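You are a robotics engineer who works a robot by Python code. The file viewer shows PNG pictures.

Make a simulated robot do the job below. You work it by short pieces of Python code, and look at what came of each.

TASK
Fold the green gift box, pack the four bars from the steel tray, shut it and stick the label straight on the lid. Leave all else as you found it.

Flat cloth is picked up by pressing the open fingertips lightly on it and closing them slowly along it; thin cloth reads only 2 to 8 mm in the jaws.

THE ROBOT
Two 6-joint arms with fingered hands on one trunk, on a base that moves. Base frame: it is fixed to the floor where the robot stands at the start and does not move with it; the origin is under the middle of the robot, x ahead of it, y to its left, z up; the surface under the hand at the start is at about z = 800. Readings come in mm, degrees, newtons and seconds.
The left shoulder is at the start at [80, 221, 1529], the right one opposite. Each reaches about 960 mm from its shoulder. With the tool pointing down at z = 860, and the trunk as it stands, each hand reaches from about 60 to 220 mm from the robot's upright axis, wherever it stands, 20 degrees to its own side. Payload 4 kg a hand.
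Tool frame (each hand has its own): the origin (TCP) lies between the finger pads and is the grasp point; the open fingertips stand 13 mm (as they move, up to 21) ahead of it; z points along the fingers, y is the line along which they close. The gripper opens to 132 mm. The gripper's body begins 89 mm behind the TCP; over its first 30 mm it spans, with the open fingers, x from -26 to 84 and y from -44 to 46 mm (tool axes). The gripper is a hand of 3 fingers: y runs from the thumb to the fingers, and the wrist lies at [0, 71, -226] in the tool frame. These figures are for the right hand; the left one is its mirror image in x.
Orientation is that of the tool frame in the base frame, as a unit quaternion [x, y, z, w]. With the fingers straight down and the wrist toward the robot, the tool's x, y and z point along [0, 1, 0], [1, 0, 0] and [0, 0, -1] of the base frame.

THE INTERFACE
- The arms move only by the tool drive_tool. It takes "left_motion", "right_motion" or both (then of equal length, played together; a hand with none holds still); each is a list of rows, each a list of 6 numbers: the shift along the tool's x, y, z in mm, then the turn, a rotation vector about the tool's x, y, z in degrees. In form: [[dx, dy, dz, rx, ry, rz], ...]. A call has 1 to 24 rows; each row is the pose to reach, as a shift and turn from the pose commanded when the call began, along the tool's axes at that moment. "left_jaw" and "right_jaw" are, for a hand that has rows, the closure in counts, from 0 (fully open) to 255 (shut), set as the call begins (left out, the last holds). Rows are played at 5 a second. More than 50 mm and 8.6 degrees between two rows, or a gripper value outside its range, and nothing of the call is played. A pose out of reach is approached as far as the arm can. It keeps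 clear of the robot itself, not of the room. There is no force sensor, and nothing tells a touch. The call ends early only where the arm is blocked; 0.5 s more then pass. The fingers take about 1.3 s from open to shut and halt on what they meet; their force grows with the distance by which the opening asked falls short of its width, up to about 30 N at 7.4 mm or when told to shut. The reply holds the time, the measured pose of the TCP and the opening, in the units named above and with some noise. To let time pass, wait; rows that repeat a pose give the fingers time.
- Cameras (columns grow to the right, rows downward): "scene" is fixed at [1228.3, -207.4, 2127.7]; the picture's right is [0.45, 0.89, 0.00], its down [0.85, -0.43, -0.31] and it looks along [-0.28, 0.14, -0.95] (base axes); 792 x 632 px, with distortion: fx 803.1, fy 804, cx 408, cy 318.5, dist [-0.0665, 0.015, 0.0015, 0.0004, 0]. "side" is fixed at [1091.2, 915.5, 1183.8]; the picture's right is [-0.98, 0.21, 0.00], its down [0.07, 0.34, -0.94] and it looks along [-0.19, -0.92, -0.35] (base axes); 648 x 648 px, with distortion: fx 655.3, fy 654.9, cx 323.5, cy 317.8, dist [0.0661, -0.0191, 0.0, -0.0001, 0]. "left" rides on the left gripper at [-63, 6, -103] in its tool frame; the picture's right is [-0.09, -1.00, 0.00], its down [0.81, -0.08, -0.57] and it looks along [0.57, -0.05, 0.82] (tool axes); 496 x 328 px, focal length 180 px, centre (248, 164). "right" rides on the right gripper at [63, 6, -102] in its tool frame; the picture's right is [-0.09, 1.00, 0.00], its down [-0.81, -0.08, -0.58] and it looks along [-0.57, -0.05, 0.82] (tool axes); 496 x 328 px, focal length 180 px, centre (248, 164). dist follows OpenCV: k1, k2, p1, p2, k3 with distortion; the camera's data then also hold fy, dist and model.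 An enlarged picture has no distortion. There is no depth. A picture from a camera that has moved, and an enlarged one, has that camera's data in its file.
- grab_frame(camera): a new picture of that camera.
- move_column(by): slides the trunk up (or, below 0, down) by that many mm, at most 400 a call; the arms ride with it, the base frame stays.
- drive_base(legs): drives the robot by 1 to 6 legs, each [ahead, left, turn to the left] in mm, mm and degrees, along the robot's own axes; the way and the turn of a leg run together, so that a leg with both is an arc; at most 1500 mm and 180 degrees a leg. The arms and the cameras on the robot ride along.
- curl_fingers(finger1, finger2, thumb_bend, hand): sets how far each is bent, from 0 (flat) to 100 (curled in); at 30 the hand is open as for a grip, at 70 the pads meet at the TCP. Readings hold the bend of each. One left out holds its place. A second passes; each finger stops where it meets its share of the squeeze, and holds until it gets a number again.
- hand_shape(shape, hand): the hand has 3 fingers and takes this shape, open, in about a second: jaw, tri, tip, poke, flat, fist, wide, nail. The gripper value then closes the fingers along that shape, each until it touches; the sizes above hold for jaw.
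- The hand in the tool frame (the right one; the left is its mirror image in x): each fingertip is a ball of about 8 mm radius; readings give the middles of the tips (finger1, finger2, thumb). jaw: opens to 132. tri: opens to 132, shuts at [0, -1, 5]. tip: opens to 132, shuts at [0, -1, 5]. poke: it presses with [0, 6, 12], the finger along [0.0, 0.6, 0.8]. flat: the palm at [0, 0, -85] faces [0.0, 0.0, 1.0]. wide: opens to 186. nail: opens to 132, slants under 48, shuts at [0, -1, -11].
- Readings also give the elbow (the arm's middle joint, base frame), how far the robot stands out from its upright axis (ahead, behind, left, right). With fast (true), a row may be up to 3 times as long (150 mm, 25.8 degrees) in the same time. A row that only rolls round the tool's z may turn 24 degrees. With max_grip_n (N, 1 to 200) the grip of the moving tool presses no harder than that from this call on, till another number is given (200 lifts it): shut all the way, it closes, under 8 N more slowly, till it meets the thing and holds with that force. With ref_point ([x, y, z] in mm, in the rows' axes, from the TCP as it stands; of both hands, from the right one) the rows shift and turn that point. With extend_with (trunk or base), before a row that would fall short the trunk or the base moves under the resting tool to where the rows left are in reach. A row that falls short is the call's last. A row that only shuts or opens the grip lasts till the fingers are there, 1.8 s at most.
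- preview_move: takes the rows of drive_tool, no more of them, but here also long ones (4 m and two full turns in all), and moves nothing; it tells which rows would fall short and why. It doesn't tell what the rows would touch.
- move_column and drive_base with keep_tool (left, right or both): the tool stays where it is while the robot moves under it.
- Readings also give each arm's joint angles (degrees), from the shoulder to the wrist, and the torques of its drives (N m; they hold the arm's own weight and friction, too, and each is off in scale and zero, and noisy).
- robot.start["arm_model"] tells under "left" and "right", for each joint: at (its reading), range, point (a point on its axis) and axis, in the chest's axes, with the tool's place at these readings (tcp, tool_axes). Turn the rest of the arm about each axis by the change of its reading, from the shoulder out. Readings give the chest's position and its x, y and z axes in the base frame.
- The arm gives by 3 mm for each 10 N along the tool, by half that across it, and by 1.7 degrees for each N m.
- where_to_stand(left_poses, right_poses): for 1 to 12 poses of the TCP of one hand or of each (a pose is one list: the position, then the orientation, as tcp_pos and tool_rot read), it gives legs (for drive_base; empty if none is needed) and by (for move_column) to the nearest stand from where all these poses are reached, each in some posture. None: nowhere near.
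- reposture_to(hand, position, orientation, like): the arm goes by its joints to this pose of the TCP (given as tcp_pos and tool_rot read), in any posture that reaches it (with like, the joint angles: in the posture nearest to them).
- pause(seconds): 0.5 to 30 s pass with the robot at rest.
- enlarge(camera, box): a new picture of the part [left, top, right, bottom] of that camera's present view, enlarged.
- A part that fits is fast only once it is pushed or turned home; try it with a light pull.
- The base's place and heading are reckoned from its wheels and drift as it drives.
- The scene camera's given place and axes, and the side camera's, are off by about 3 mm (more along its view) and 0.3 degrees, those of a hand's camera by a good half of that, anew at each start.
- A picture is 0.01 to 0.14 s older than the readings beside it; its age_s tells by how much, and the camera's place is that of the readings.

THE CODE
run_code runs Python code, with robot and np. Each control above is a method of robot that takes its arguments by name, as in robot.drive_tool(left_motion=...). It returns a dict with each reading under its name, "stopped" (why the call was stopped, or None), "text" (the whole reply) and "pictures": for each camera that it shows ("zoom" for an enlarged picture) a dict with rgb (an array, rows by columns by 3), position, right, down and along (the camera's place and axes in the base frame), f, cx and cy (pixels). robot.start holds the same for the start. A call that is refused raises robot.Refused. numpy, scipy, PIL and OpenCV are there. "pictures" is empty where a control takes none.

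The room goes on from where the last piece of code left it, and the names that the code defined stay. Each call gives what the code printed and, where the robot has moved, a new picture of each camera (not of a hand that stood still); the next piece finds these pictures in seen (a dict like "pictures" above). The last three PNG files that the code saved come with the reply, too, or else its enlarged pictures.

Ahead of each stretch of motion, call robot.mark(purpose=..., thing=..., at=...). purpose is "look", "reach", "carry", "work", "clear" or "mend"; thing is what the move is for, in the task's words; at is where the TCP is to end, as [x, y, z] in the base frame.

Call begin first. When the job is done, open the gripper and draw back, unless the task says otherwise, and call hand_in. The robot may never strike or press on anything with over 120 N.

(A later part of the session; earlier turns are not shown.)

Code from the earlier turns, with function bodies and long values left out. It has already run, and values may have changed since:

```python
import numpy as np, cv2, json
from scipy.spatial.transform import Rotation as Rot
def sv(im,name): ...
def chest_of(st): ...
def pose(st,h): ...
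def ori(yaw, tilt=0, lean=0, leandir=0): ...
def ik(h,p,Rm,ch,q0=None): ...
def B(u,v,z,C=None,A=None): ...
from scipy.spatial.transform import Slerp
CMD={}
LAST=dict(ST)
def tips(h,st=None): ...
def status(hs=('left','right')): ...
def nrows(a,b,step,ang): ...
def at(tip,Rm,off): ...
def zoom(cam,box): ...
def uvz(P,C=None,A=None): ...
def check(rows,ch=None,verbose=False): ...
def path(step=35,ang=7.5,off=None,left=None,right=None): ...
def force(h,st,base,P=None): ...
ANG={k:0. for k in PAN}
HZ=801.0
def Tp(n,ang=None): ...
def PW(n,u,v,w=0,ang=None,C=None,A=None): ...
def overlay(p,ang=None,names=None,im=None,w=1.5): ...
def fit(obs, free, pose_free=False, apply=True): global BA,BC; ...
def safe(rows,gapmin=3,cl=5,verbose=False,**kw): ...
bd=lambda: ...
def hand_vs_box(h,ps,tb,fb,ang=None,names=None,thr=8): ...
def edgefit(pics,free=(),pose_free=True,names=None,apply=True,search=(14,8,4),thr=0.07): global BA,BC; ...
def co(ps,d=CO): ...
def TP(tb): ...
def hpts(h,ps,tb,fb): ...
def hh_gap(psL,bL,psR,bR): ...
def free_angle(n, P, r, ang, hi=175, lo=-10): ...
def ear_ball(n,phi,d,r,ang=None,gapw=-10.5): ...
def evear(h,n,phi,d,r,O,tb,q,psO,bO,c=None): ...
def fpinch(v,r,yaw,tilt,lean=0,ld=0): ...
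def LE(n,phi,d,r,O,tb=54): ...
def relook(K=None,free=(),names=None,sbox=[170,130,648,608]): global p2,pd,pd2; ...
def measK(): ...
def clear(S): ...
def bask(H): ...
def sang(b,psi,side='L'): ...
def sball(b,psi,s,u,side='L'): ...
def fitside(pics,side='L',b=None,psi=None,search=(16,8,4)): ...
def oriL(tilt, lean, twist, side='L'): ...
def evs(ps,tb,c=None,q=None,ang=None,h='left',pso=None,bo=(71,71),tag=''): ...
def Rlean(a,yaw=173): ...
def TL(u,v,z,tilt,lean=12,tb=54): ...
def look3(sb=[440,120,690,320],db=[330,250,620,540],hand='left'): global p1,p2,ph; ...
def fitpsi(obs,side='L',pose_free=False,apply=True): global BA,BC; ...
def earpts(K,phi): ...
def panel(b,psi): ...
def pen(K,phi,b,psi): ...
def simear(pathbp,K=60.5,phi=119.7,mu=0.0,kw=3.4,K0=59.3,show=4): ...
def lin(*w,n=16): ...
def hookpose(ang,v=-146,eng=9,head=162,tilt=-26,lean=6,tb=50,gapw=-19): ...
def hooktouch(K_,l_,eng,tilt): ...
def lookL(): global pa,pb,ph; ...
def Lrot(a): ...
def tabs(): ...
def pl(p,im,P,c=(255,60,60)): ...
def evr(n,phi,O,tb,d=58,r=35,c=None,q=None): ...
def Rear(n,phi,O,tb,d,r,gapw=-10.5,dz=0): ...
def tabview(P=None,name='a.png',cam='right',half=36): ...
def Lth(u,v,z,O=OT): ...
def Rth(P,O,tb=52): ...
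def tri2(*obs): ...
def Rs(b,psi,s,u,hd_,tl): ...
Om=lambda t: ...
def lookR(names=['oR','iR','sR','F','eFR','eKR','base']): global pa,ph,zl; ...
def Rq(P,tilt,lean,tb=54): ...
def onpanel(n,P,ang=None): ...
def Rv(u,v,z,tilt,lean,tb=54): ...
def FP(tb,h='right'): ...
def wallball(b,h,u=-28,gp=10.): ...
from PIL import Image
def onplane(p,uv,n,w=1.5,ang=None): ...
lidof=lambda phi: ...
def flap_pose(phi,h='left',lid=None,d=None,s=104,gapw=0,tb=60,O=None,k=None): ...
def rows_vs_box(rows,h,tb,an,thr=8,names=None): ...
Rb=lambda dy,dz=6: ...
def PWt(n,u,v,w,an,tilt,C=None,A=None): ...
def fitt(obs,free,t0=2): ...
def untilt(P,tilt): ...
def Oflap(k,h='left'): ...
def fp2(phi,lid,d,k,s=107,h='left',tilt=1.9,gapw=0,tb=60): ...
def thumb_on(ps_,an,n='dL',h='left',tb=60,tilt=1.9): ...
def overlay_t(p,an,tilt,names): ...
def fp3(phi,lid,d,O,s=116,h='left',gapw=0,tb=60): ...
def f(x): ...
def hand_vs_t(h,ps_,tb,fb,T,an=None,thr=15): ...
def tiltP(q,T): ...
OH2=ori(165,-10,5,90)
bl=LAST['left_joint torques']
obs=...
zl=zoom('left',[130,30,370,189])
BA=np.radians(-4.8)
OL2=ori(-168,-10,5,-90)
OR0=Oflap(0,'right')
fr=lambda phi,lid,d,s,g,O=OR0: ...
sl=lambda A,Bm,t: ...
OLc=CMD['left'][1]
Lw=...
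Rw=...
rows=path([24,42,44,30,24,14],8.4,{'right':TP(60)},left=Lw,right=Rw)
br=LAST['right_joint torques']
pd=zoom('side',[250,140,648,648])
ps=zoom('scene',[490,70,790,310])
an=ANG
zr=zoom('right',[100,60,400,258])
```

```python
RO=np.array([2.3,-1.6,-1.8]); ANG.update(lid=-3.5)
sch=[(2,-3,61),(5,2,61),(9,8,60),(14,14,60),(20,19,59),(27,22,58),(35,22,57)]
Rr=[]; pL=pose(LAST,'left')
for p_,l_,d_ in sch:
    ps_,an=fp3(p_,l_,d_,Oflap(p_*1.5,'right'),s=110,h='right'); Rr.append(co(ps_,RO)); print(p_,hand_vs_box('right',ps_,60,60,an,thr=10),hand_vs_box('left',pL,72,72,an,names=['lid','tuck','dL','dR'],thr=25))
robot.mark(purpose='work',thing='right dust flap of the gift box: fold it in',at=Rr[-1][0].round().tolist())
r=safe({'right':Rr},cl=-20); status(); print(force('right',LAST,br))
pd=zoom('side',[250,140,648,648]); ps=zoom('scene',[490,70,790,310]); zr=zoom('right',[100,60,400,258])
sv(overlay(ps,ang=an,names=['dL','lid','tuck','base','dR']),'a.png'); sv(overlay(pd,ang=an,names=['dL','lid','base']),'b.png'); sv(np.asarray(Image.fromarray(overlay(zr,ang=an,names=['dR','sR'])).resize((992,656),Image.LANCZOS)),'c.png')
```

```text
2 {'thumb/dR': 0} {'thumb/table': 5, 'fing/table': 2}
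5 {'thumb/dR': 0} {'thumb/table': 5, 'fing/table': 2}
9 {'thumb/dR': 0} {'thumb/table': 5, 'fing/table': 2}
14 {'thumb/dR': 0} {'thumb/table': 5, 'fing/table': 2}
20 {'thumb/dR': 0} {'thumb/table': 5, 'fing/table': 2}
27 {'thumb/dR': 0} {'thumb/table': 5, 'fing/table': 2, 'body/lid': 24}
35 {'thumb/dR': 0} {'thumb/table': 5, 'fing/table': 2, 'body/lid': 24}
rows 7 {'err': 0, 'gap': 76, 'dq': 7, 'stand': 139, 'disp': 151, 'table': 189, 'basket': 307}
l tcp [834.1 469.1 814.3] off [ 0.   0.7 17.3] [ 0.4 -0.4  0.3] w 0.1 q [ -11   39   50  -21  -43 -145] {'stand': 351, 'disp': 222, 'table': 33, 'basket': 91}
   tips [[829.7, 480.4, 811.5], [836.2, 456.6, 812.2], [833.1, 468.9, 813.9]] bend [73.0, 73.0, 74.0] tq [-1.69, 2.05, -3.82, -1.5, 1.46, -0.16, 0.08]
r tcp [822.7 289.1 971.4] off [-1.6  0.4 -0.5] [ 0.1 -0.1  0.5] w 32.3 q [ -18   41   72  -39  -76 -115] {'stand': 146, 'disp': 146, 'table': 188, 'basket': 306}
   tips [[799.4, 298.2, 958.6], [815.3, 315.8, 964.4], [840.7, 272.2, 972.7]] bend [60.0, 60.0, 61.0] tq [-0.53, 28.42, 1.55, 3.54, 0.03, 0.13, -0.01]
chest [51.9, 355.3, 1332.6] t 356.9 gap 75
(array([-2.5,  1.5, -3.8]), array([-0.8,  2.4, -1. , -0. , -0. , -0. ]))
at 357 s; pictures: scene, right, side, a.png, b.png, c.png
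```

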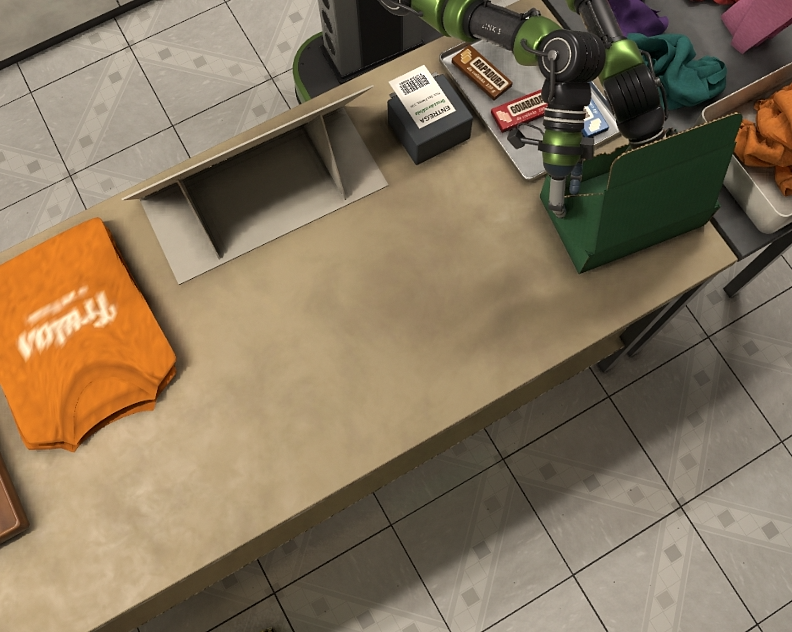

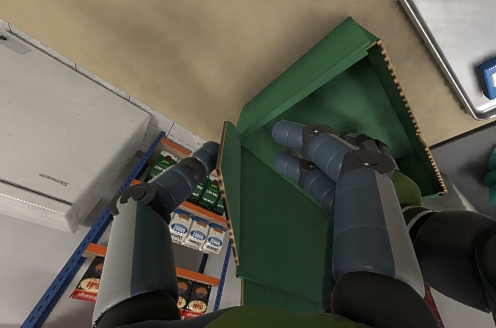

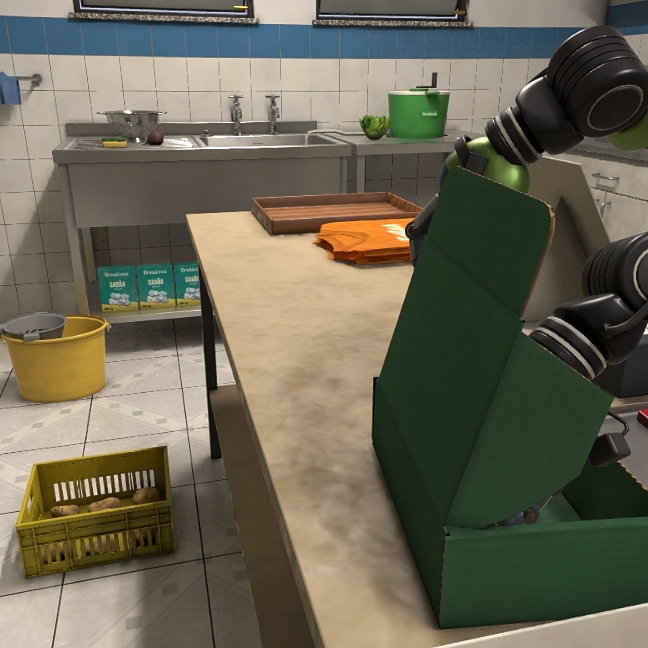

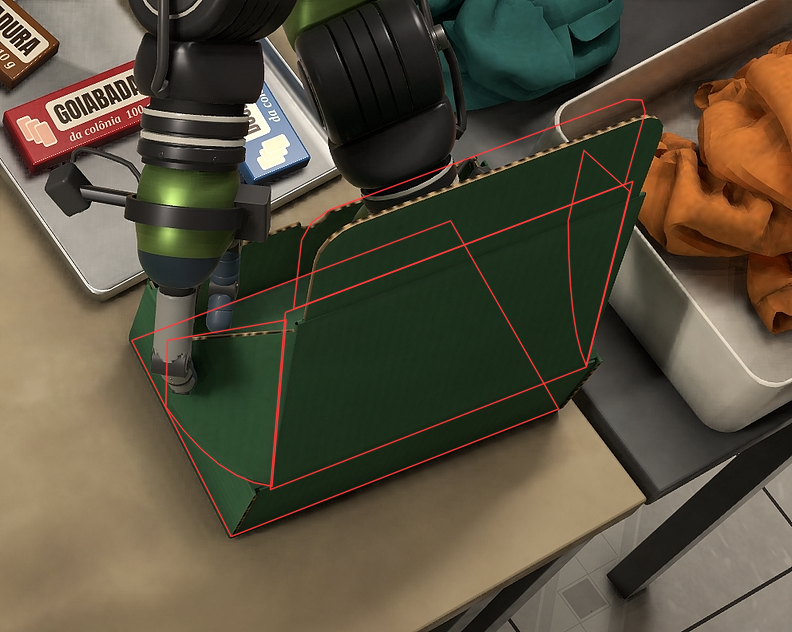

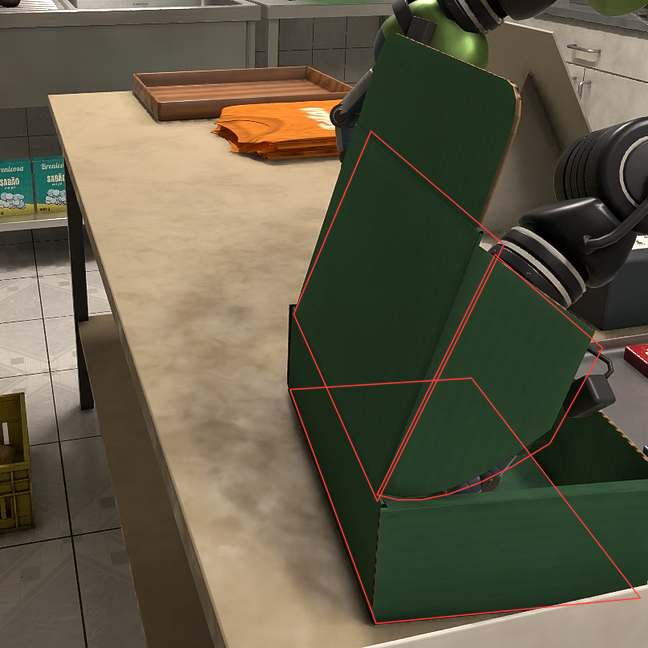

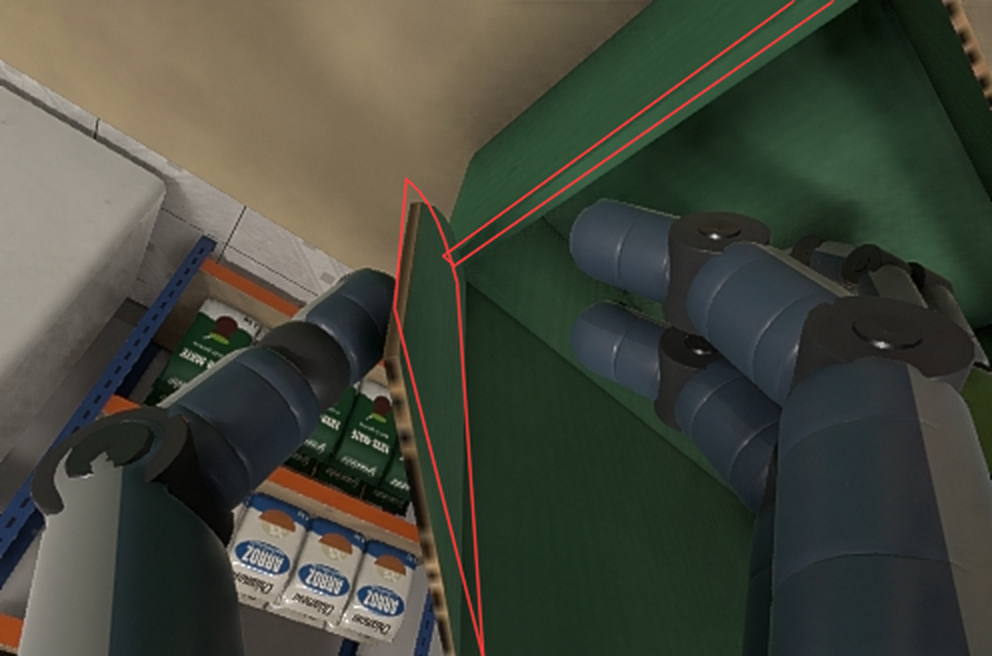

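```python
ANG.update(lid=18,dR=42,dL=76)
obs=[(zr,np.array([392,358.])/2,'dR',288.5,-187.5,0),(zr,np.array([415,205.])/2,'dR',229.2,-187.5,0),(pd,np.array([594,333.]),'dL',288.5,187.5,0),(pd,np.array([480,233.]),'lid',320,117.5,0),(ps,np.array([298,321.]),'lid',320,-117.5,0),(ps,np.array([645,192.]),'lid',320,117.5,0)]
fit(obs,['lid','dR','dL']); thumb_on(pose(LAST,'right'),ANG,n='dR',h='right',tilt=0)
z=zoom('side',[425,470,533,578]); sv(z['rgb'],'a.png'); z2=zoom('right',[205,105,285,158]); sv(np.asarray(Image.fromarray(z2['rgb']).resize((992,656),Image.LANCZOS)),'b.png')
ph=robot.grab_frame(camera='left')['pictures']['left']; sv(np.asarray(Image.fromarray(ph['rgb']).resize((992,656),Image.LANCZOS)),'c.png')
```

```text
{'lid': np.float64(17.8), 'dR': np.float64(40.9), 'dL': np.float64(76.0)} [] res [-0.2 -1.8 -0.1 -2.8 -1.7  1.3  0.2  2.4 -1.3  3.2  0.1  1.4]
[[105, 61, -10, 8, 0], [114, 62, -17, 8, 7], [123, 63, -23, 8, 13], [132, 63, -29, 8, 19], [141, 64, -36, 8, 27], [150, 64, -42, 8, 36], [150, 64, -42, 12, 33], [166, 66, -35, 10, 37], [181, 67, -27, 10, 45], [196, 68, -20, 10, 55]]
at 357 s; pictures: a.png, b.png, c.png
```

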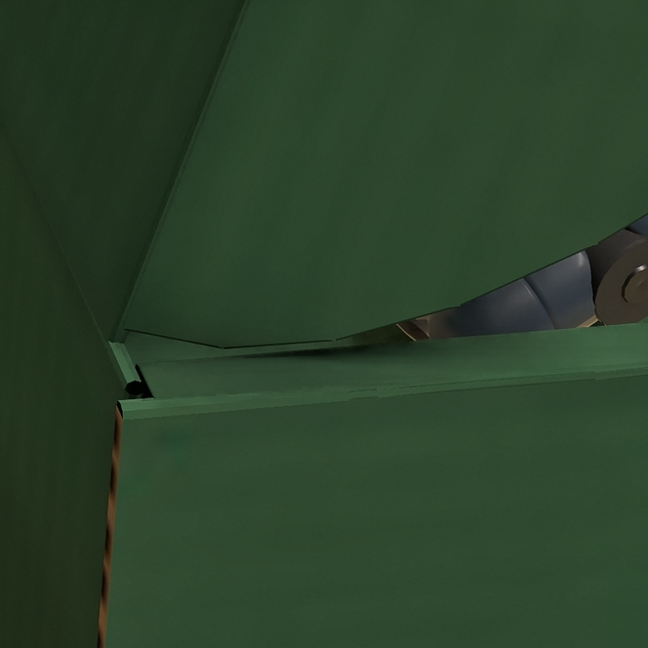

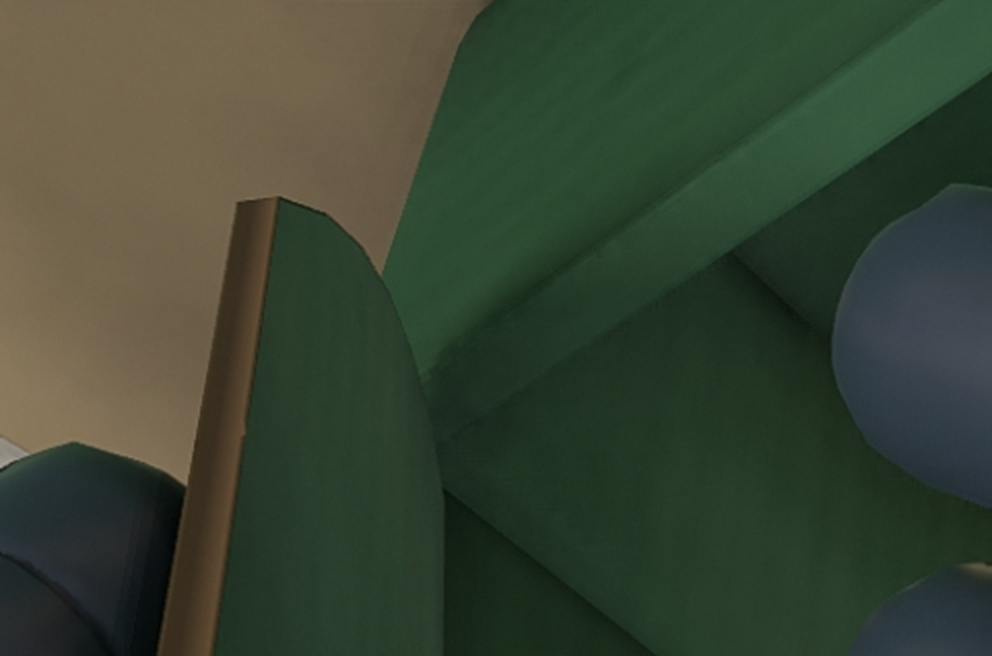

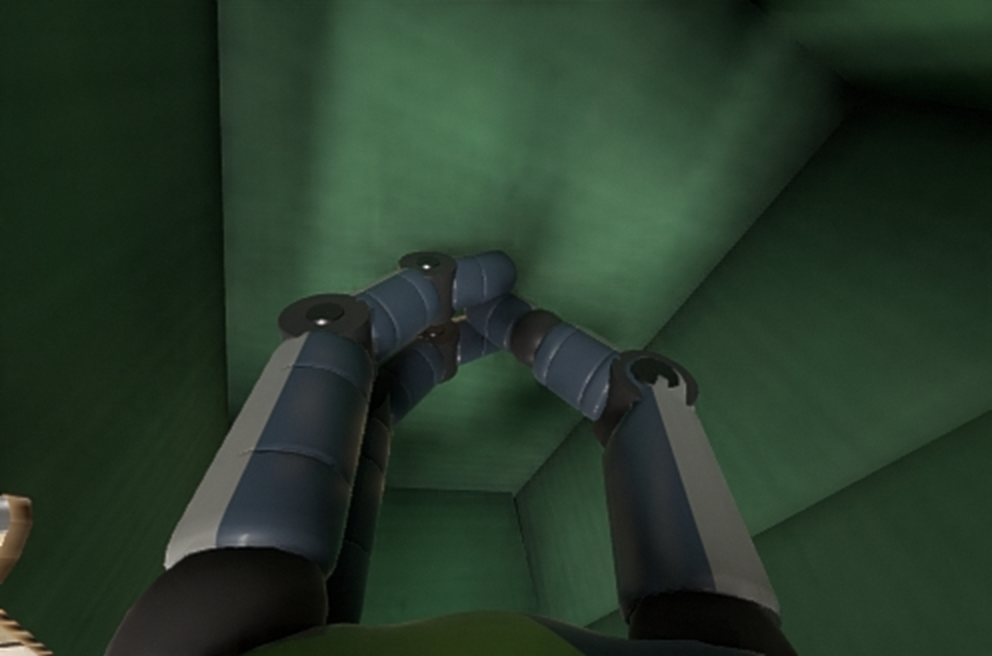

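```python
Oc=CMD['right'][1]; OE=oriL(27,32,-14,'R')
sch=[(49,16.5,60),(60,13,59),(73,9,58),(88,5,57),(103,3,56),(116,1,55),(127,-2,55),(136,-5,55),(144,-9,55),(150,-14,55),(155,-19,55)]
Rr=[]; q=None
for i,(p_,l_,d_) in enumerate(sch):
    ps_,an=fp3(p_,l_,d_,sl(Oc,OE,min(1,(i+1)/8)),s=104,h='right'); Rr.append(co(ps_,RO)); q=evs(Rr[-1],60,q=q,ang=None,h='right',bo=(72,72),tag=str(p_)+str(hand_vs_box('right',ps_,60,60,an,thr=14)))
print([nrows(a,b,35,8.5) for a,b in zip([CMD['right']]+Rr,Rr)])
```

```text
49{'thumb/dR': 0} e0.0 [ -18   41   71  -38  -79 -109] [ 705  329 1172] [146, 147, 188, 301] gap 70 83 
60{'thumb/dR': 0} e0.0 [ -19   42   71  -38  -81 -103] [ 705  332 1176] [148, 148, 193, 295] gap 62 75 
73{'thumb/dR': 0} e0.0 [-19  42  71 -37 -83 -96] [ 706  338 1181] [150, 152, 198, 289] gap 54 67 
88{'thumb/dR': 0} e0.0 [-20  44  69 -36 -84 -89] [ 710  346 1186] [153, 159, 205, 283] gap 47 57 
103{'thumb/dR': 0} e0.0 [-20  45  67 -35 -85 -82] [ 713  355 1188] [156, 165, 212, 277] gap 43 48 
116{'thumb/dR': 0} e0.0 [-21  47  64 -33 -86 -75] [ 720  361 1190] [158, 173, 216, 275] gap 45 47 
127{'thumb/dR': 0} e0.0 [-21  48  61 -32 -86 -68] [ 728  364 1192] [159, 182, 221, 278] gap 44 52 
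136{'thumb/dR': 0} e0.0 [-21  50  58 -30 -85 -62] [ 737  365 1192] [159, 192, 221, 277] gap 36 47 
144{'thumb/dR': 0} e0.0 [-21  53  52 -30 -83 -60] [ 750  370 1193] [162, 209, 222, 273] gap 38 47 
150{'thumb/dR': 0} e0.0 [-20  57  45 -30 -80 -59] [ 764  373 1193] [166, 229, 222, 271] gap 43 51 
155{'thumb/dR': 0} e0.0 [-20  61  37 -31 -76 -57] [ 777  375 1192] [174, 254, 221, 269] gap 50 57 
[1, 1, 1, 1, 1, 1, 1, 1, 1, 1, 1]
at 357 s; pictures: none, as the robot has not moved
```

```python
robot.mark(purpose='work',thing='right dust flap of the gift box: crease it past square',at=Rr[-1][0].round().tolist())
r=safe({'right':Rr},cl=-20); status(); print(force('right',LAST,br))
pd=zoom('side',[250,140,648,648]); ps=zoom('scene',[490,70,790,310]); zr=zoom('right',[100,40,340,199])
sv(overlay(ps,ang=an,names=['dL','lid','tuck','base','dR']),'a.png'); sv(overlay(pd,ang=an,names=['dL','lid','base']),'b.png'); sv(np.asarray(Image.fromarray(overlay(zr,ang=an,names=['dR','sR'])).resize((992,656),Image.LANCZOS)),'c.png')
```

```text
rows 11 {'err': 0, 'gap': 36, 'dq': 8, 'stand': 146, 'disp': 147, 'table': 188, 'basket': 269}
l tcp [834.3 469.1 814.3] off [ 0.2  0.7 17.3] [ 0.4 -0.4  0.3] w 0.1 q [ -11   39   50  -21  -43 -145] {'stand': 352, 'disp': 223, 'table': 33, 'basket': 91}
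   tips [[829.9, 480.4, 811.5], [836.4, 456.6, 812.2], [833.3, 468.9, 813.9]] bend [73.0, 73.0, 74.0] tq [-1.09, 1.93, -3.89, -1.45, 1.32, -0.42, -0.02]
r tcp [912.2 388.7 997.6] off [-1.5  3.3 -0.3] [0.  0.2 0.4] w 33.7 q [-20  61  37 -31 -76 -57] {'stand': 173, 'disp': 252, 'table': 220, 'basket': 267}
   tips [[902.0, 414.7, 994.8], [922.2, 413.1, 1008.5], [917.5, 367.0, 987.0]] bend [60.0, 60.0, 60.0] tq [1.04, 35.86, 1.72, 4.98, -0.83, 0.91, 0.22]
chest [52.2, 355.7, 1332.5] t 359.6 gap 48
(array([-0.3, -0.4,  1.6]), array([-0.7, -0.5,  0.1, -0.1,  0.1, -0.1]))
at 360 s; pictures: scene, right, side, a.png, b.png, c.png
```

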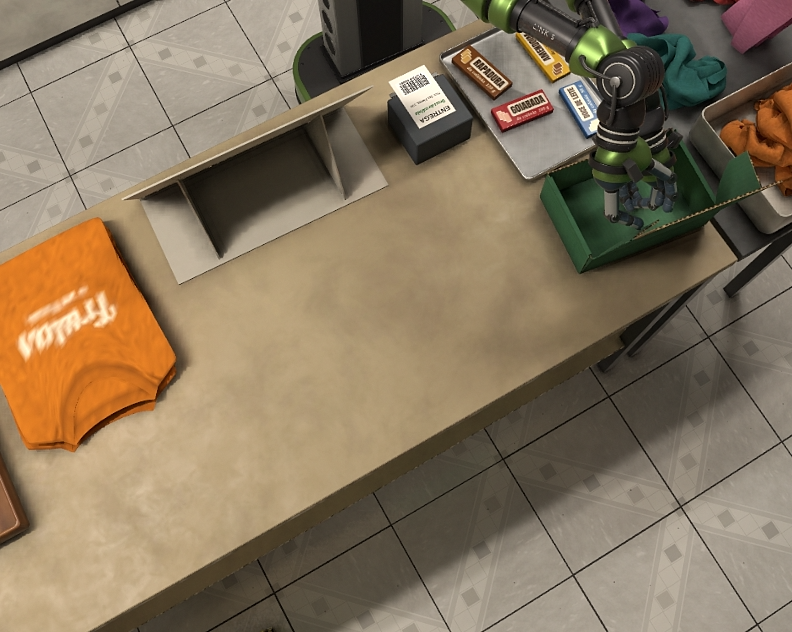

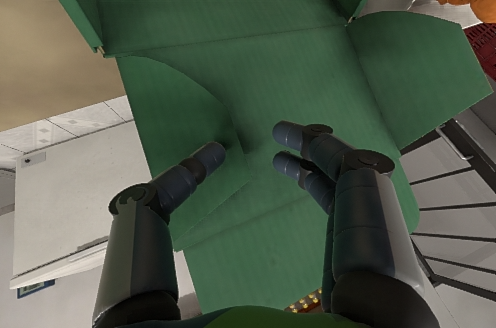

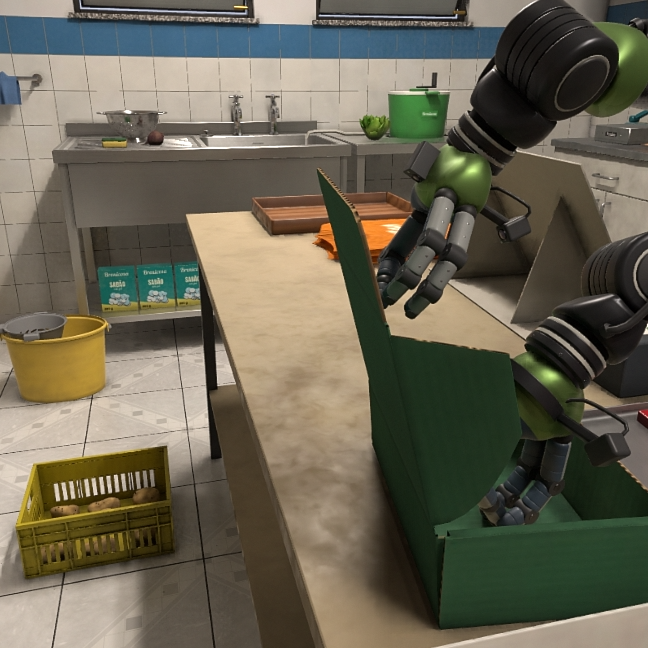

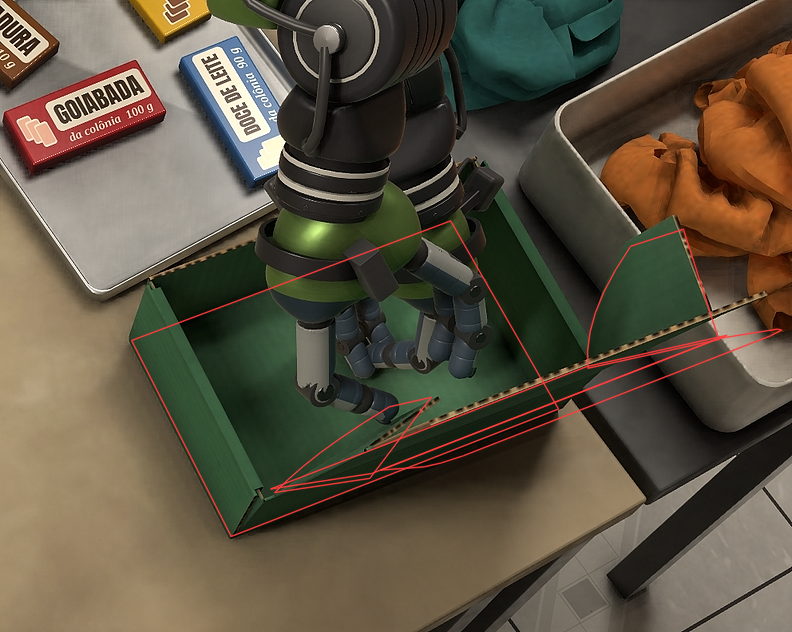

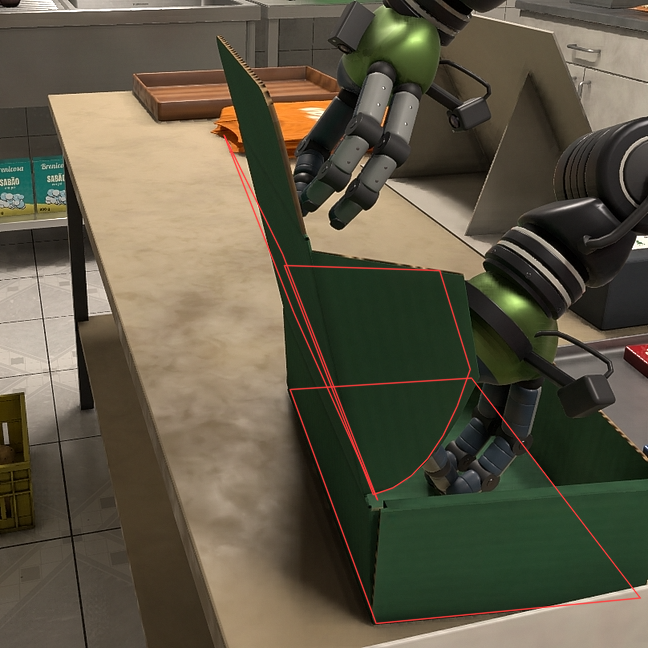

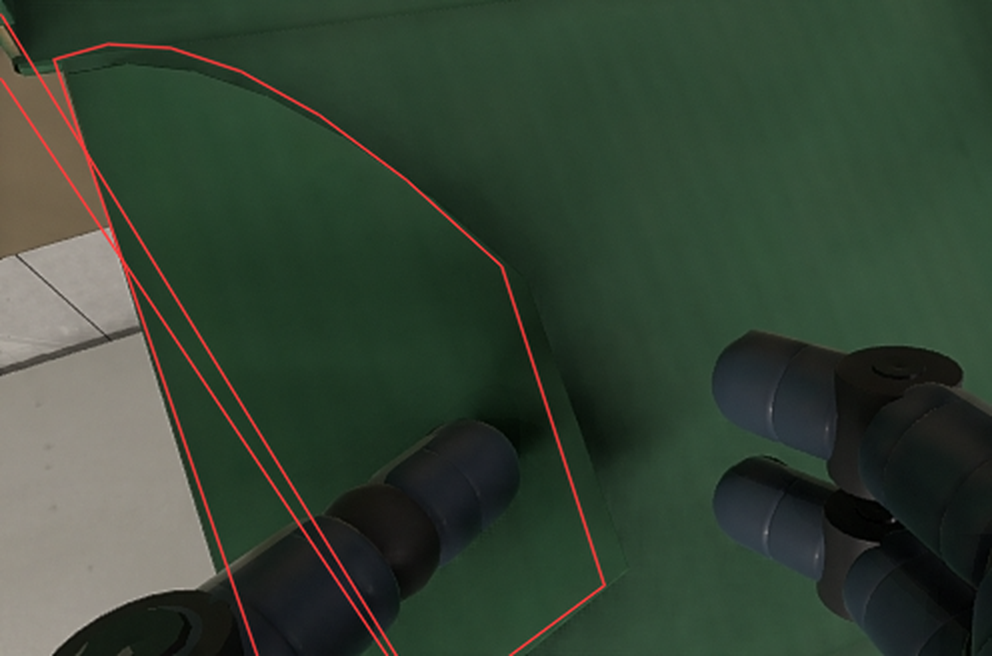

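```python
obs=[(zr,np.array([627,570.])/2,'dR',288.5,-187.5,-1.5),(zr,np.array([530,284.])/2,'dR',229.2,-187.5,-1.5),(pd,np.array([465,274.]),'dL',288.5,187.5,0),(pd,np.array([307,240.]),'lid',320,117.5,0),(ps,np.array([438,398.]),'dR',288.5,-187.5,0),(ps,np.array([676,216.]),'dL',288.5,187.5,0)]
ANG.update(lid=-15,dR=165); fit(obs,['lid','dR','dL']); thumb_on(pose(LAST,'right'),ANG,n='dR',h='right',tilt=0)
O=CMD['right'][1]; RO=np.array([1.5,-2.,0])
sch=[(155,-12,57,0),(142,-9,57,0),(128,-8,57,0),(114,-8,57,0),(100,-8,57,1),(88,-8,58,1),(76,-8,62,2)]
Rr=[co(fp3(p_,l_,d_,O,s=104,h='right',gapw=g_)[0],RO) for p_,l_,d_,g_ in sch]
print([hand_vs_box('right',fp3(p_,l_,d_,O,s=104,h='right',gapw=g_)[0],60,60,{**ANG,'dR':p_,'lid':l_},thr=8) for p_,l_,d_,g_ in sch])
robot.mark(purpose='clear',thing='right dust flap of the gift box',at=Rr[-1][0].round().tolist())
r=safe({'right':Rr},cl=-20); status(['right']); an={**ANG,'dR':88,'lid':-8}
pd=zoom('side',[250,140,648,648]); ps=zoom('scene',[490,70,790,310]); zr=zoom('right',[100,40,340,199])
sv(overlay(ps,ang=an,names=['dL','lid','tuck','base','dR']),'a.png'); sv(overlay(pd,ang=an,names=['dL','lid','base']),'b.png'); sv(np.asarray(Image.fromarray(overlay(zr,ang=an,names=['dR','sR'])).resize((992,656),Image.LANCZOS)),'c.png')
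```

```text
{'lid': np.float64(-14.0), 'dR': np.float64(169.0), 'dL': np.float64(75.0)} [] res [-1.4 -0.6 -2.8 -3.4 -0.2  0.7 -0.2  2.6  0.2  1.5 -0.5 -1.9]
[[105, 51, -12, 8, 2], [108, 43, -18, 8, 8], [112, 35, -25, 8, 15], [116, 26, -31, 8, 21], [120, 18, -38, 8, 28], [123, 10, -44, 8, 34], [123, 10, -44, 12, 31], [134, 14, -57, 10, 45], [145, 18, -69, 10, 58], [156, 21, -82, 10, 71]]
[{'thumb/dR': 0}, {'thumb/dR': 0}, {'thumb/dR': 0}, {'thumb/dR': 0}, {'thumb/dR': 1}, {'thumb/dR': 1}, {'thumb/dR': 2}]
rows 7 {'err': 0, 'gap': 37, 'dq': 8, 'stand': 133, 'disp': 163, 'table': 210, 'basket': 268}
r tcp [ 859.7  317.7 1003.8] off [-1.6  0.7  0.3] [-0.   0.   0.6] w 33.9 q [-16  44  70 -28 -87 -69] {'stand': 133, 'disp': 161, 'table': 208, 'basket': 321}
   tips [[849.5, 343.7, 1001.0], [869.6, 342.2, 1014.7], [864.9, 294.2, 992.2]] bend [60.0, 60.0, 60.0] tq [0.01, 31.79, 1.74, 4.34, -0.57, 0.72, 0.19]
chest [52.2, 355.5, 1332.5] t 361.7 gap
at 362 s; pictures: scene, right, side, a.png, b.png, c.png
```

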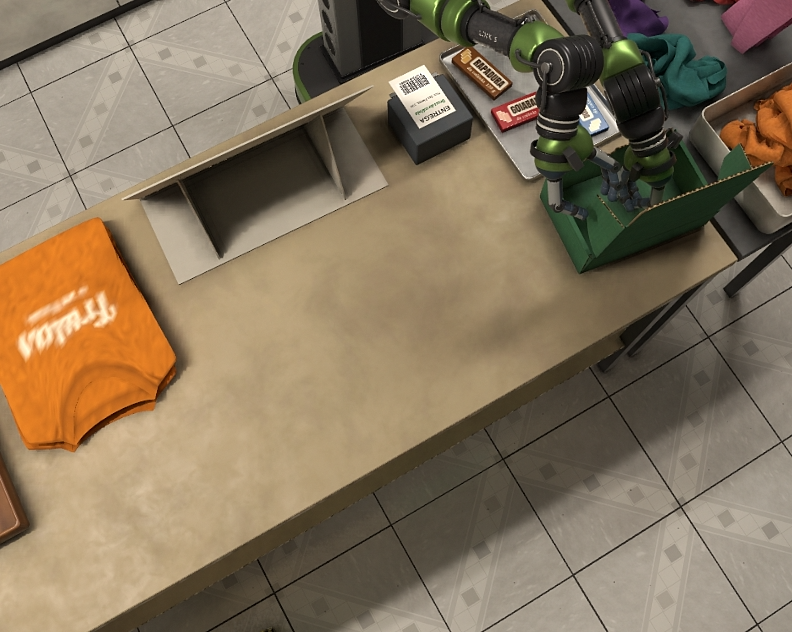

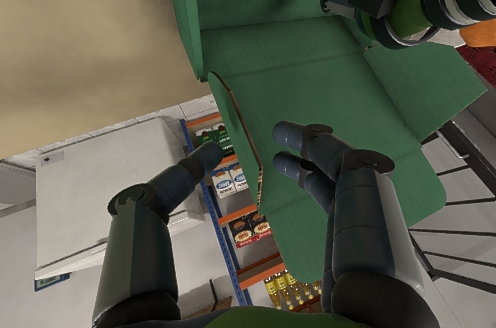

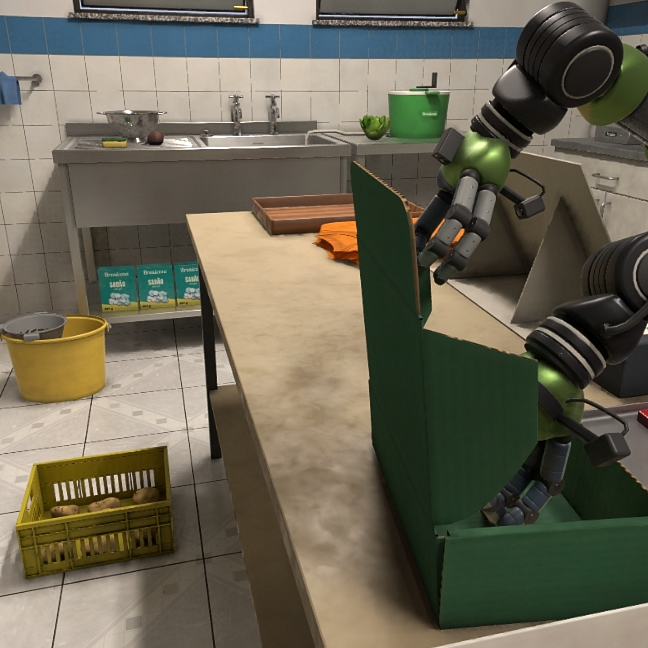

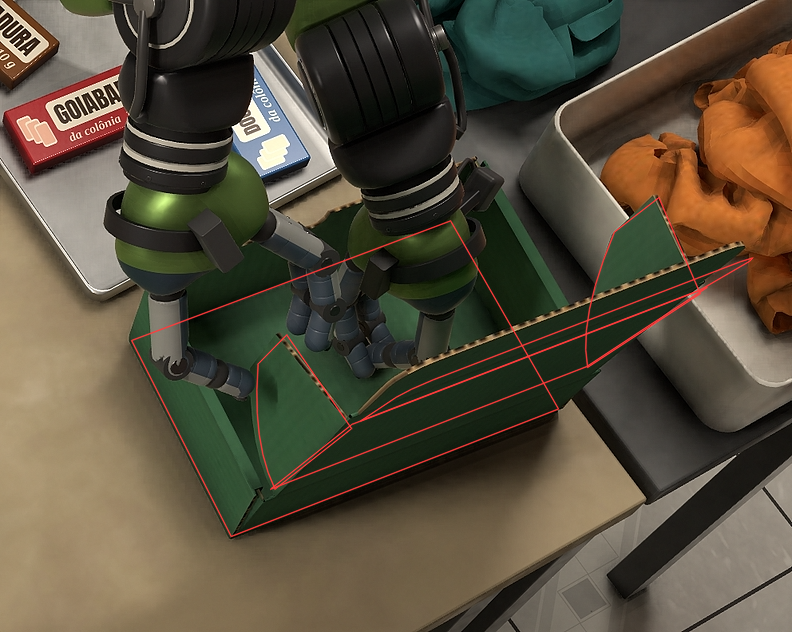

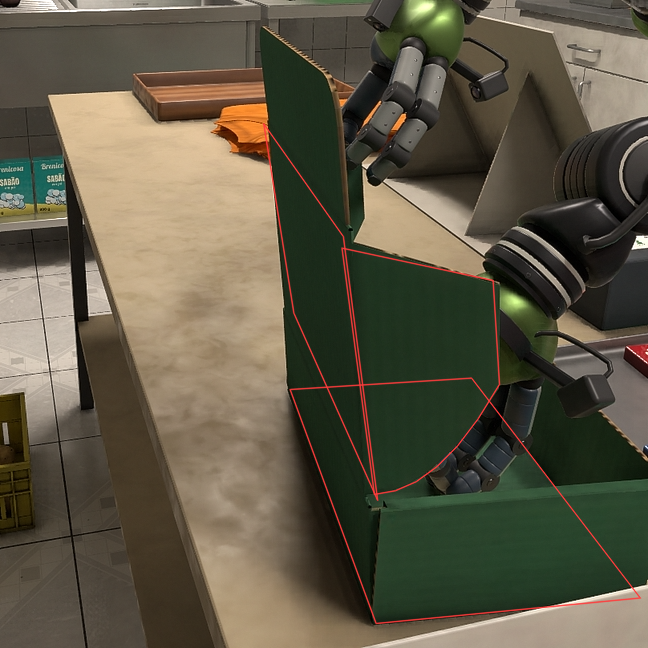

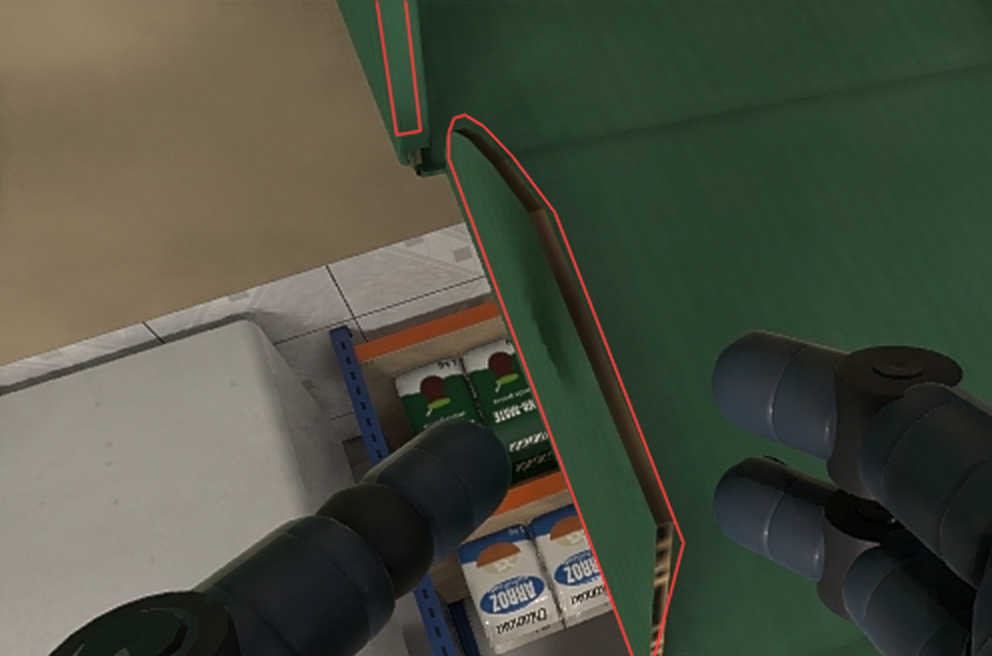

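```python
obs=[(zr,np.array([666,523.])/2,'dR',288.5,-187.5,0),(zr,np.array([543,209.])/2,'dR',229.2,-187.5,0),(pd,np.array([498,283.]),'dL',288.5,187.5,0),(pd,np.array([350,229.]),'lid',320,117.5,0),(ps,np.array([279,333.]),'dR',288.5,-187.5,0),(ps,np.array([656,196.]),'dL',288.5,187.5,0)]
ANG.update(lid=-7,dR=88); fit(obs,['lid','dR','dL']); edgefit([ps,pd],free=('tuck',),pose_free=False,names=['tuck'],search=(8,4))
HB=np.degrees(BA); VT=-68
OT=lambda tilt,dh=0: ori(180+HB+dh,tilt)
def tk(psi,lid,tilt,t=57,w=0,off=(0,0,4.6),dh=0):
    an={**ANG,'tuck':psi,'lid':lid}; return at(PW('tuck',320+t,VT,w,an),OT(tilt,dh),off),an
q=np.array([-20,50,0,55,-30,-60,-150.])*0+np.array(LAST['right_joint angles']); 
for dh in (-30,-15): qq,e=ik('right',*tk(-2,-6,-25,dh=dh*2)[0],chest_of(LAST),q); q=qq
for tag,(ps_,an),tb in [('over',tk(-2,-6.3,-25,t=86,w=-16,off=TP(60)),60),('hook',tk(-2,-6.3,-25,t=60,w=-14,off=TP(60)),60),('close',tk(0,13,-25),69)]+[(str(s_),tk(*s_),69) for s_ in [(12,10,-30),(24,7,-36),(36,3,-42),(48,-1,-47),(60,-4,-51),(70,-5,-54)]]+[(str(s_),tk(*s_,t=57,w=-9.7,off=TP(60)),60) for s_ in [(80,-5,-52),(100,-5,-50),(120,-6,-50),(140,-8,-50),(155,-10,-50)]]:
    q=evs(ps_,tb,q=q,ang=an,h='right',bo=(72,72),tag=tag)
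```

```text
{'lid': np.float64(-6.7), 'dR': np.float64(87.2), 'dL': np.float64(75.7)} [] res [ 0.5  1.5 -1.  -1.6  0.5 -0.4 -1.3  3.   0.5 -0.5 -0.1 -1.6]
{'tuck': np.float64(2.7)} [] med 0.59 {'tuck': 92}
over e0.0 [ -20   66   43  -30  -50 -148] [ 779  379 1288] [190, 284, 319, 354] gap 148 143 {}
hook e0.0 [ -21   63   45  -31  -50 -147] [ 773  380 1263] [181, 264, 294, 337] gap 129 125 {'thumb/tuck': 4}
close e0.0 [ -23   51   70  -29  -63 -153] [ 707  386 1272] [174, 198, 245, 334] gap 87 86 {'thumb/tuck': 0, 'fing/tuck': 0}
(12, 10, -30) e0.0 [ -24   48   74  -32  -59 -151] [ 692  387 1257] [174, 180, 227, 328] gap 81 80 {'thumb/tuck': 0, 'fing/tuck': 0}
(24, 7, -36) e0.0 [ -25   44   77  -37  -54 -148] [ 676  388 1235] [175, 161, 207, 321] gap 73 74 {'thumb/tuck': 0, 'fing/tuck': 0}
(36, 3, -42) e0.0 [ -25   41   78  -42  -47 -144] [ 666  389 1210] [175, 148, 193, 315] gap 68 71 {'thumb/tuck': 1, 'fing/tuck': 0}
(48, -1, -47) e0.0 [ -25   39   78  -49  -42 -138] [ 661  389 1186] [175, 140, 183, 309] gap 65 69 {'thumb/tuck': 1, 'fing/tuck': 0}
(60, -4, -51) e0.0 [ -26   37   77  -56  -38 -131] [ 657  390 1163] [175, 134, 174, 293] gap 46 64 {'thumb/tuck': 1, 'fing/tuck': 0}
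(70, -5, -54) e0.0 [ -26   35   77  -63  -35 -125] [ 651  390 1143] [176, 128, 166, 277] gap 30 55 {'thumb/tuck': 1, 'fing/tuck': 0}
(80, -5, -52) e0.0 [ -27   33   79  -61  -37 -126] [ 638  391 1131] [178, 123, 156, 266] gap 21 37 {'thumb/tuck': 0}
(100, -5, -50) e0.0 [ -27   32   79  -60  -37 -126] [ 634  392 1120] [179, 122, 152, 257] gap 13 28 {'thumb/tuck': 0}
(120, -6, -50) e0.0 [ -27   32   76  -64  -36 -121] [ 638  391 1101] [178, 121, 151, 243] gap 1 20 {'thumb/tuck': 0}
(140, -8, -50) e0.0 [ -26   33   70  -68  -34 -116] [ 650  390 1083] [176, 123, 156, 232] gap -6 14 {'thumb/tuck': 0}
(155, -10, -50) e0.0 [ -25   35   65  -72  -32 -110] [ 663  389 1071] [174, 127, 160, 226] gap -9 6 {'thumb/tuck': 0}
at 362 s; pictures: none, as the robot has not moved
```

```python
VT=-84; ANG.update(lid=-6.5,tuck=1)
q=np.array(LAST['right_joint angles'],float)
for dh in (-60,-30): q,e=ik('right',*tk(-2,-6,-25,dh=dh)[0],chest_of(LAST),q)
for tag,(ps_,an),tb in [('over',tk(1,-6.5,-25,t=86,w=-16,off=TP(60)),60),('hook',tk(1,-6.5,-25,t=60,w=-14,off=TP(60)),60),('close',tk(2,13,-25),69)]+[(str(s_),tk(*s_),69) for s_ in [(12,10,-30),(36,3,-42),(60,-4,-51),(70,-5,-53)]]+[(str(s_),tk(*s_,t=57,w=-9.7,off=TP(60),dh=4),60) for s_ in [(80,-5,-49),(100,-5,-44),(120,-6,-40),(135,-7,-38),(150,-8,-37)]]:
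    q=evs(ps_,tb,q=q,ang=None,h='right',bo=(72,72),tag=tag+str(hand_vs_box('right',ps_,tb,tb,an,thr=15)))
Oc=CMD['right'][1]; Ov=OT(-25)
Wv=[(CMD['right'][0]+np.array([-32,2,22.]),sl(Oc,Ov,.12)),(np.array([822,330,1075.]),sl(Oc,Ov,.42)),tk(1,-6.5,-25,t=92,w=62,off=TP(60))[0],tk(1,-6.5,-25,t=89,w=-14,off=TP(60))[0],tk(1,-6.5,-25,t=74,w=-18,off=TP(60))[0],tk(1,-6.5,-25,t=60,w=-16,off=TP(60))[0]]
Wv[2]=at(Wv[2][0]+Wv[2][1]@TP(60),sl(Oc,Ov,.75),TP(60))
rows=path([30,40,40,30,16,14],8.4,{'right':TP(60)},right=Wv); print(rows_vs_box(rows,'right',60,ANG,thr=14)); check(rows,verbose=True)
```

```text
over{'thumb/tuck': 12} e0.0 [ -19   63   48  -28  -53 -151] [ 775  364 1289] [177, 268, 315, 367] gap 151 147 
hook{'thumb/tuck': 4} e0.0 [ -19   60   50  -29  -51 -150] [ 769  364 1264] [169, 251, 295, 350] gap 133 130 
close{'thumb/tuck': 0, 'fing/tuck': 0} e0.0 [ -22   50   73  -27  -63 -155] [ 704  370 1272] [166, 190, 237, 342] gap 93 92 
(12, 10, -30){'thumb/tuck': 0, 'fing/tuck': 0} e0.0 [ -23   47   76  -30  -59 -153] [ 690  371 1257] [167, 174, 221, 338] gap 88 88 
(36, 3, -42){'thumb/tuck': 1, 'fing/tuck': 0} e0.0 [ -24   40   80  -40  -47 -146] [ 665  373 1210] [169, 143, 187, 325] gap 76 79 
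(60, -4, -51){'thumb/tuck': 1, 'fing/tuck': 0} e0.0 [ -24   36   79  -53  -37 -133] [ 656  374 1163] [170, 129, 168, 302] gap 55 73 
(70, -5, -53){'thumb/tuck': 1, 'fing/tuck': 0} e0.0 [ -24   35   79  -58  -35 -129] [ 651  374 1147] [171, 125, 162, 290] gap 43 66 
(80, -5, -49){'thumb/tuck': 0} e0.0 [ -23   32   83  -46  -35 -140] [ 639  359 1143] [168, 119, 150, 295] gap 50 55 
(100, -5, -44){'thumb/tuck': 0} e0.0 [ -23   32   83  -41  -39 -144] [ 641  359 1144] [167, 119, 152, 286] gap 43 49 
(120, -6, -40){'thumb/tuck': 0} e0.0 [ -23   33   80  -38  -41 -145] [ 652  359 1141] [165, 122, 157, 280] gap 43 48 
(135, -7, -38){'thumb/tuck': 0, 'fing/dR': 14} e0.0 [ -22   35   76  -37  -41 -145] [ 664  358 1135] [163, 125, 163, 277] gap 43 50 
(150, -8, -37){'thumb/tuck': 0, 'fing/dR': 12} e0.0 [ -22   36   72  -37  -39 -144] [ 676  357 1126] [161, 129, 170, 277] gap 37 52 
{'fing/dR': 14, 'thumb/tuck': 6, 'fing/tuck': 13}
 0 | r e 0.0 dq  6 [-17  43  75 -30 -89 -74] [139, 154, 201, 321] gap 78
 1 | r e 0.0 dq  6 [-17  41  80 -31 -91 -80] [142, 147, 193, 320] gap 70
 2 | r e 0.0 dq  7 [-18  42  80 -32 -90 -87] [145, 150, 197, 322] gap 70
 3 | r e 0.0 dq  7 [-19  43  81 -34 -88 -94] [148, 154, 200, 326] gap 72
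 4 | r e 0.0 dq  7 [ -19   43   82  -34  -87 -100] [150, 157, 203, 330] gap 75
 5 | r e 0.0 dq  7 [ -20   44   83  -35  -86 -107] [153, 160, 207, 335] gap 79
 6 | r e 0.0 dq  6 [ -21   47   80  -35  -83 -113] [157, 173, 220, 339] gap 86
 7 | r e 0.0 dq  6 [ -21   49   77  -35  -80 -120] [163, 187, 234, 345] gap 94
 8 | r e 0.0 dq  6 [ -22   52   74  -34  -77 -126] [168, 201, 248, 352] gap 104
 9 | r e 0.0 dq  7 [ -23   55   71  -34  -74 -133] [174, 216, 263, 360] gap 116
10 | r e 0.0 dq  7 [ -22   57   65  -32  -67 -139] [172, 229, 276, 366] gap 125
11 | r e 0.0 dq  7 [ -20   60   58  -30  -60 -145] [172, 246, 293, 367] gap 137
12 | r e 0.0 dq  9 [ -19   63   49  -28  -53 -152] [176, 267, 314, 369] gap 153
13 | r e 0.0 dq  2 [ -19   63   48  -28  -51 -150] [174, 264, 309, 359] gap 145
14 | r e 0.0 dq  1 [ -19   62   48  -29  -51 -150] [172, 258, 302, 354] gap 140
15 | r e 0.0 dq  1 [ -19   61   49  -29  -51 -150] [170, 253, 295, 350] gap 135
rows 16 {'err': 0, 'gap': 70, 'dq': 8, 'stand': 139, 'disp': 147, 'table': 193, 'basket': 320}
at 362 s; pictures: none, as the robot has not moved
```

```python
RO=np.array([2.,-1.,0])
rows={'right':[co(p_,RO*min(1,(i+1)/6)) for i,p_ in enumerate(rows['right'])]}
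robot.mark(purpose='reach',thing='tuck flap of the gift box lid',at=rows['right'][-1][0].round().tolist())
r=safe(rows,cl=-20); status(); br=LAST['right_joint torques']
def ontuck(P,an=None):
    q=uvz(np.atleast_2d(P)); q[:,2]-=HZ; Rm,t=Tp('tuck',an or ANG); return ((q-t)@Rm-[320,0,0]).round(1)
print(ontuck(tips('right')))
pd=zoom('side',[300,60,560,320]); ps=zoom('scene',[490,70,790,310]); zr=zoom('right',[100,60,400,258]); an=ANG
sv(overlay(ps,ang=an,names=['dL','lid','tuck','base','dR']),'a.png'); sv(overlay(pd,ang=an,names=['tuck']),'b.png'); sv(np.asarray(Image.fromarray(overlay(zr,ang=an,names=['tuck'])).resize((992,656),Image.LANCZOS)),'c.png')
```

```text
rows 16 {'err': 0, 'gap': 71, 'dq': 8, 'stand': 138, 'disp': 147, 'table': 194, 'basket': 320}
l tcp [834.4 469.  814.2] off [ 0.3  0.6 17.2] [ 0.4 -0.4  0.3] w 0.1 q [ -11   39   50  -21  -43 -145] {'stand': 352, 'disp': 223, 'table': 34, 'basket': 90}
   tips [[830.7, 480.9, 811.7], [836.5, 456.5, 812.1], [833.4, 468.8, 813.8]] bend [73.0, 73.0, 74.0] tq [-0.97, 1.55, -4.12, -1.72, 1.26, -0.48, 0.01]
r tcp [ 933.3  352.1 1085.4] off [ 0.3  2.2 -2.9] [ 0.1 -0.   0.5] w 33.9 q [ -19   61   48  -28  -50 -150] {'stand': 171, 'disp': 254, 'table': 291, 'basket': 346}
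   tips [[912.3, 341.7, 1070.0], [913.9, 366.0, 1069.7], [958.7, 349.7, 1093.4]] bend [60.0, 60.0, 60.0] tq [0.53, 35.19, 1.75, 4.37, -0.6, 1.19, 0.09]
chest [51.7, 356.3, 1333.1] t 366.1 gap 135
[[ 29.1 -94.7  22.9]
 [ 28.7 -70.4  23.2]
 [ 58.2 -82.9 -19.2]]
at 366 s; pictures: scene, right, side, a.png, b.png, c.png
```

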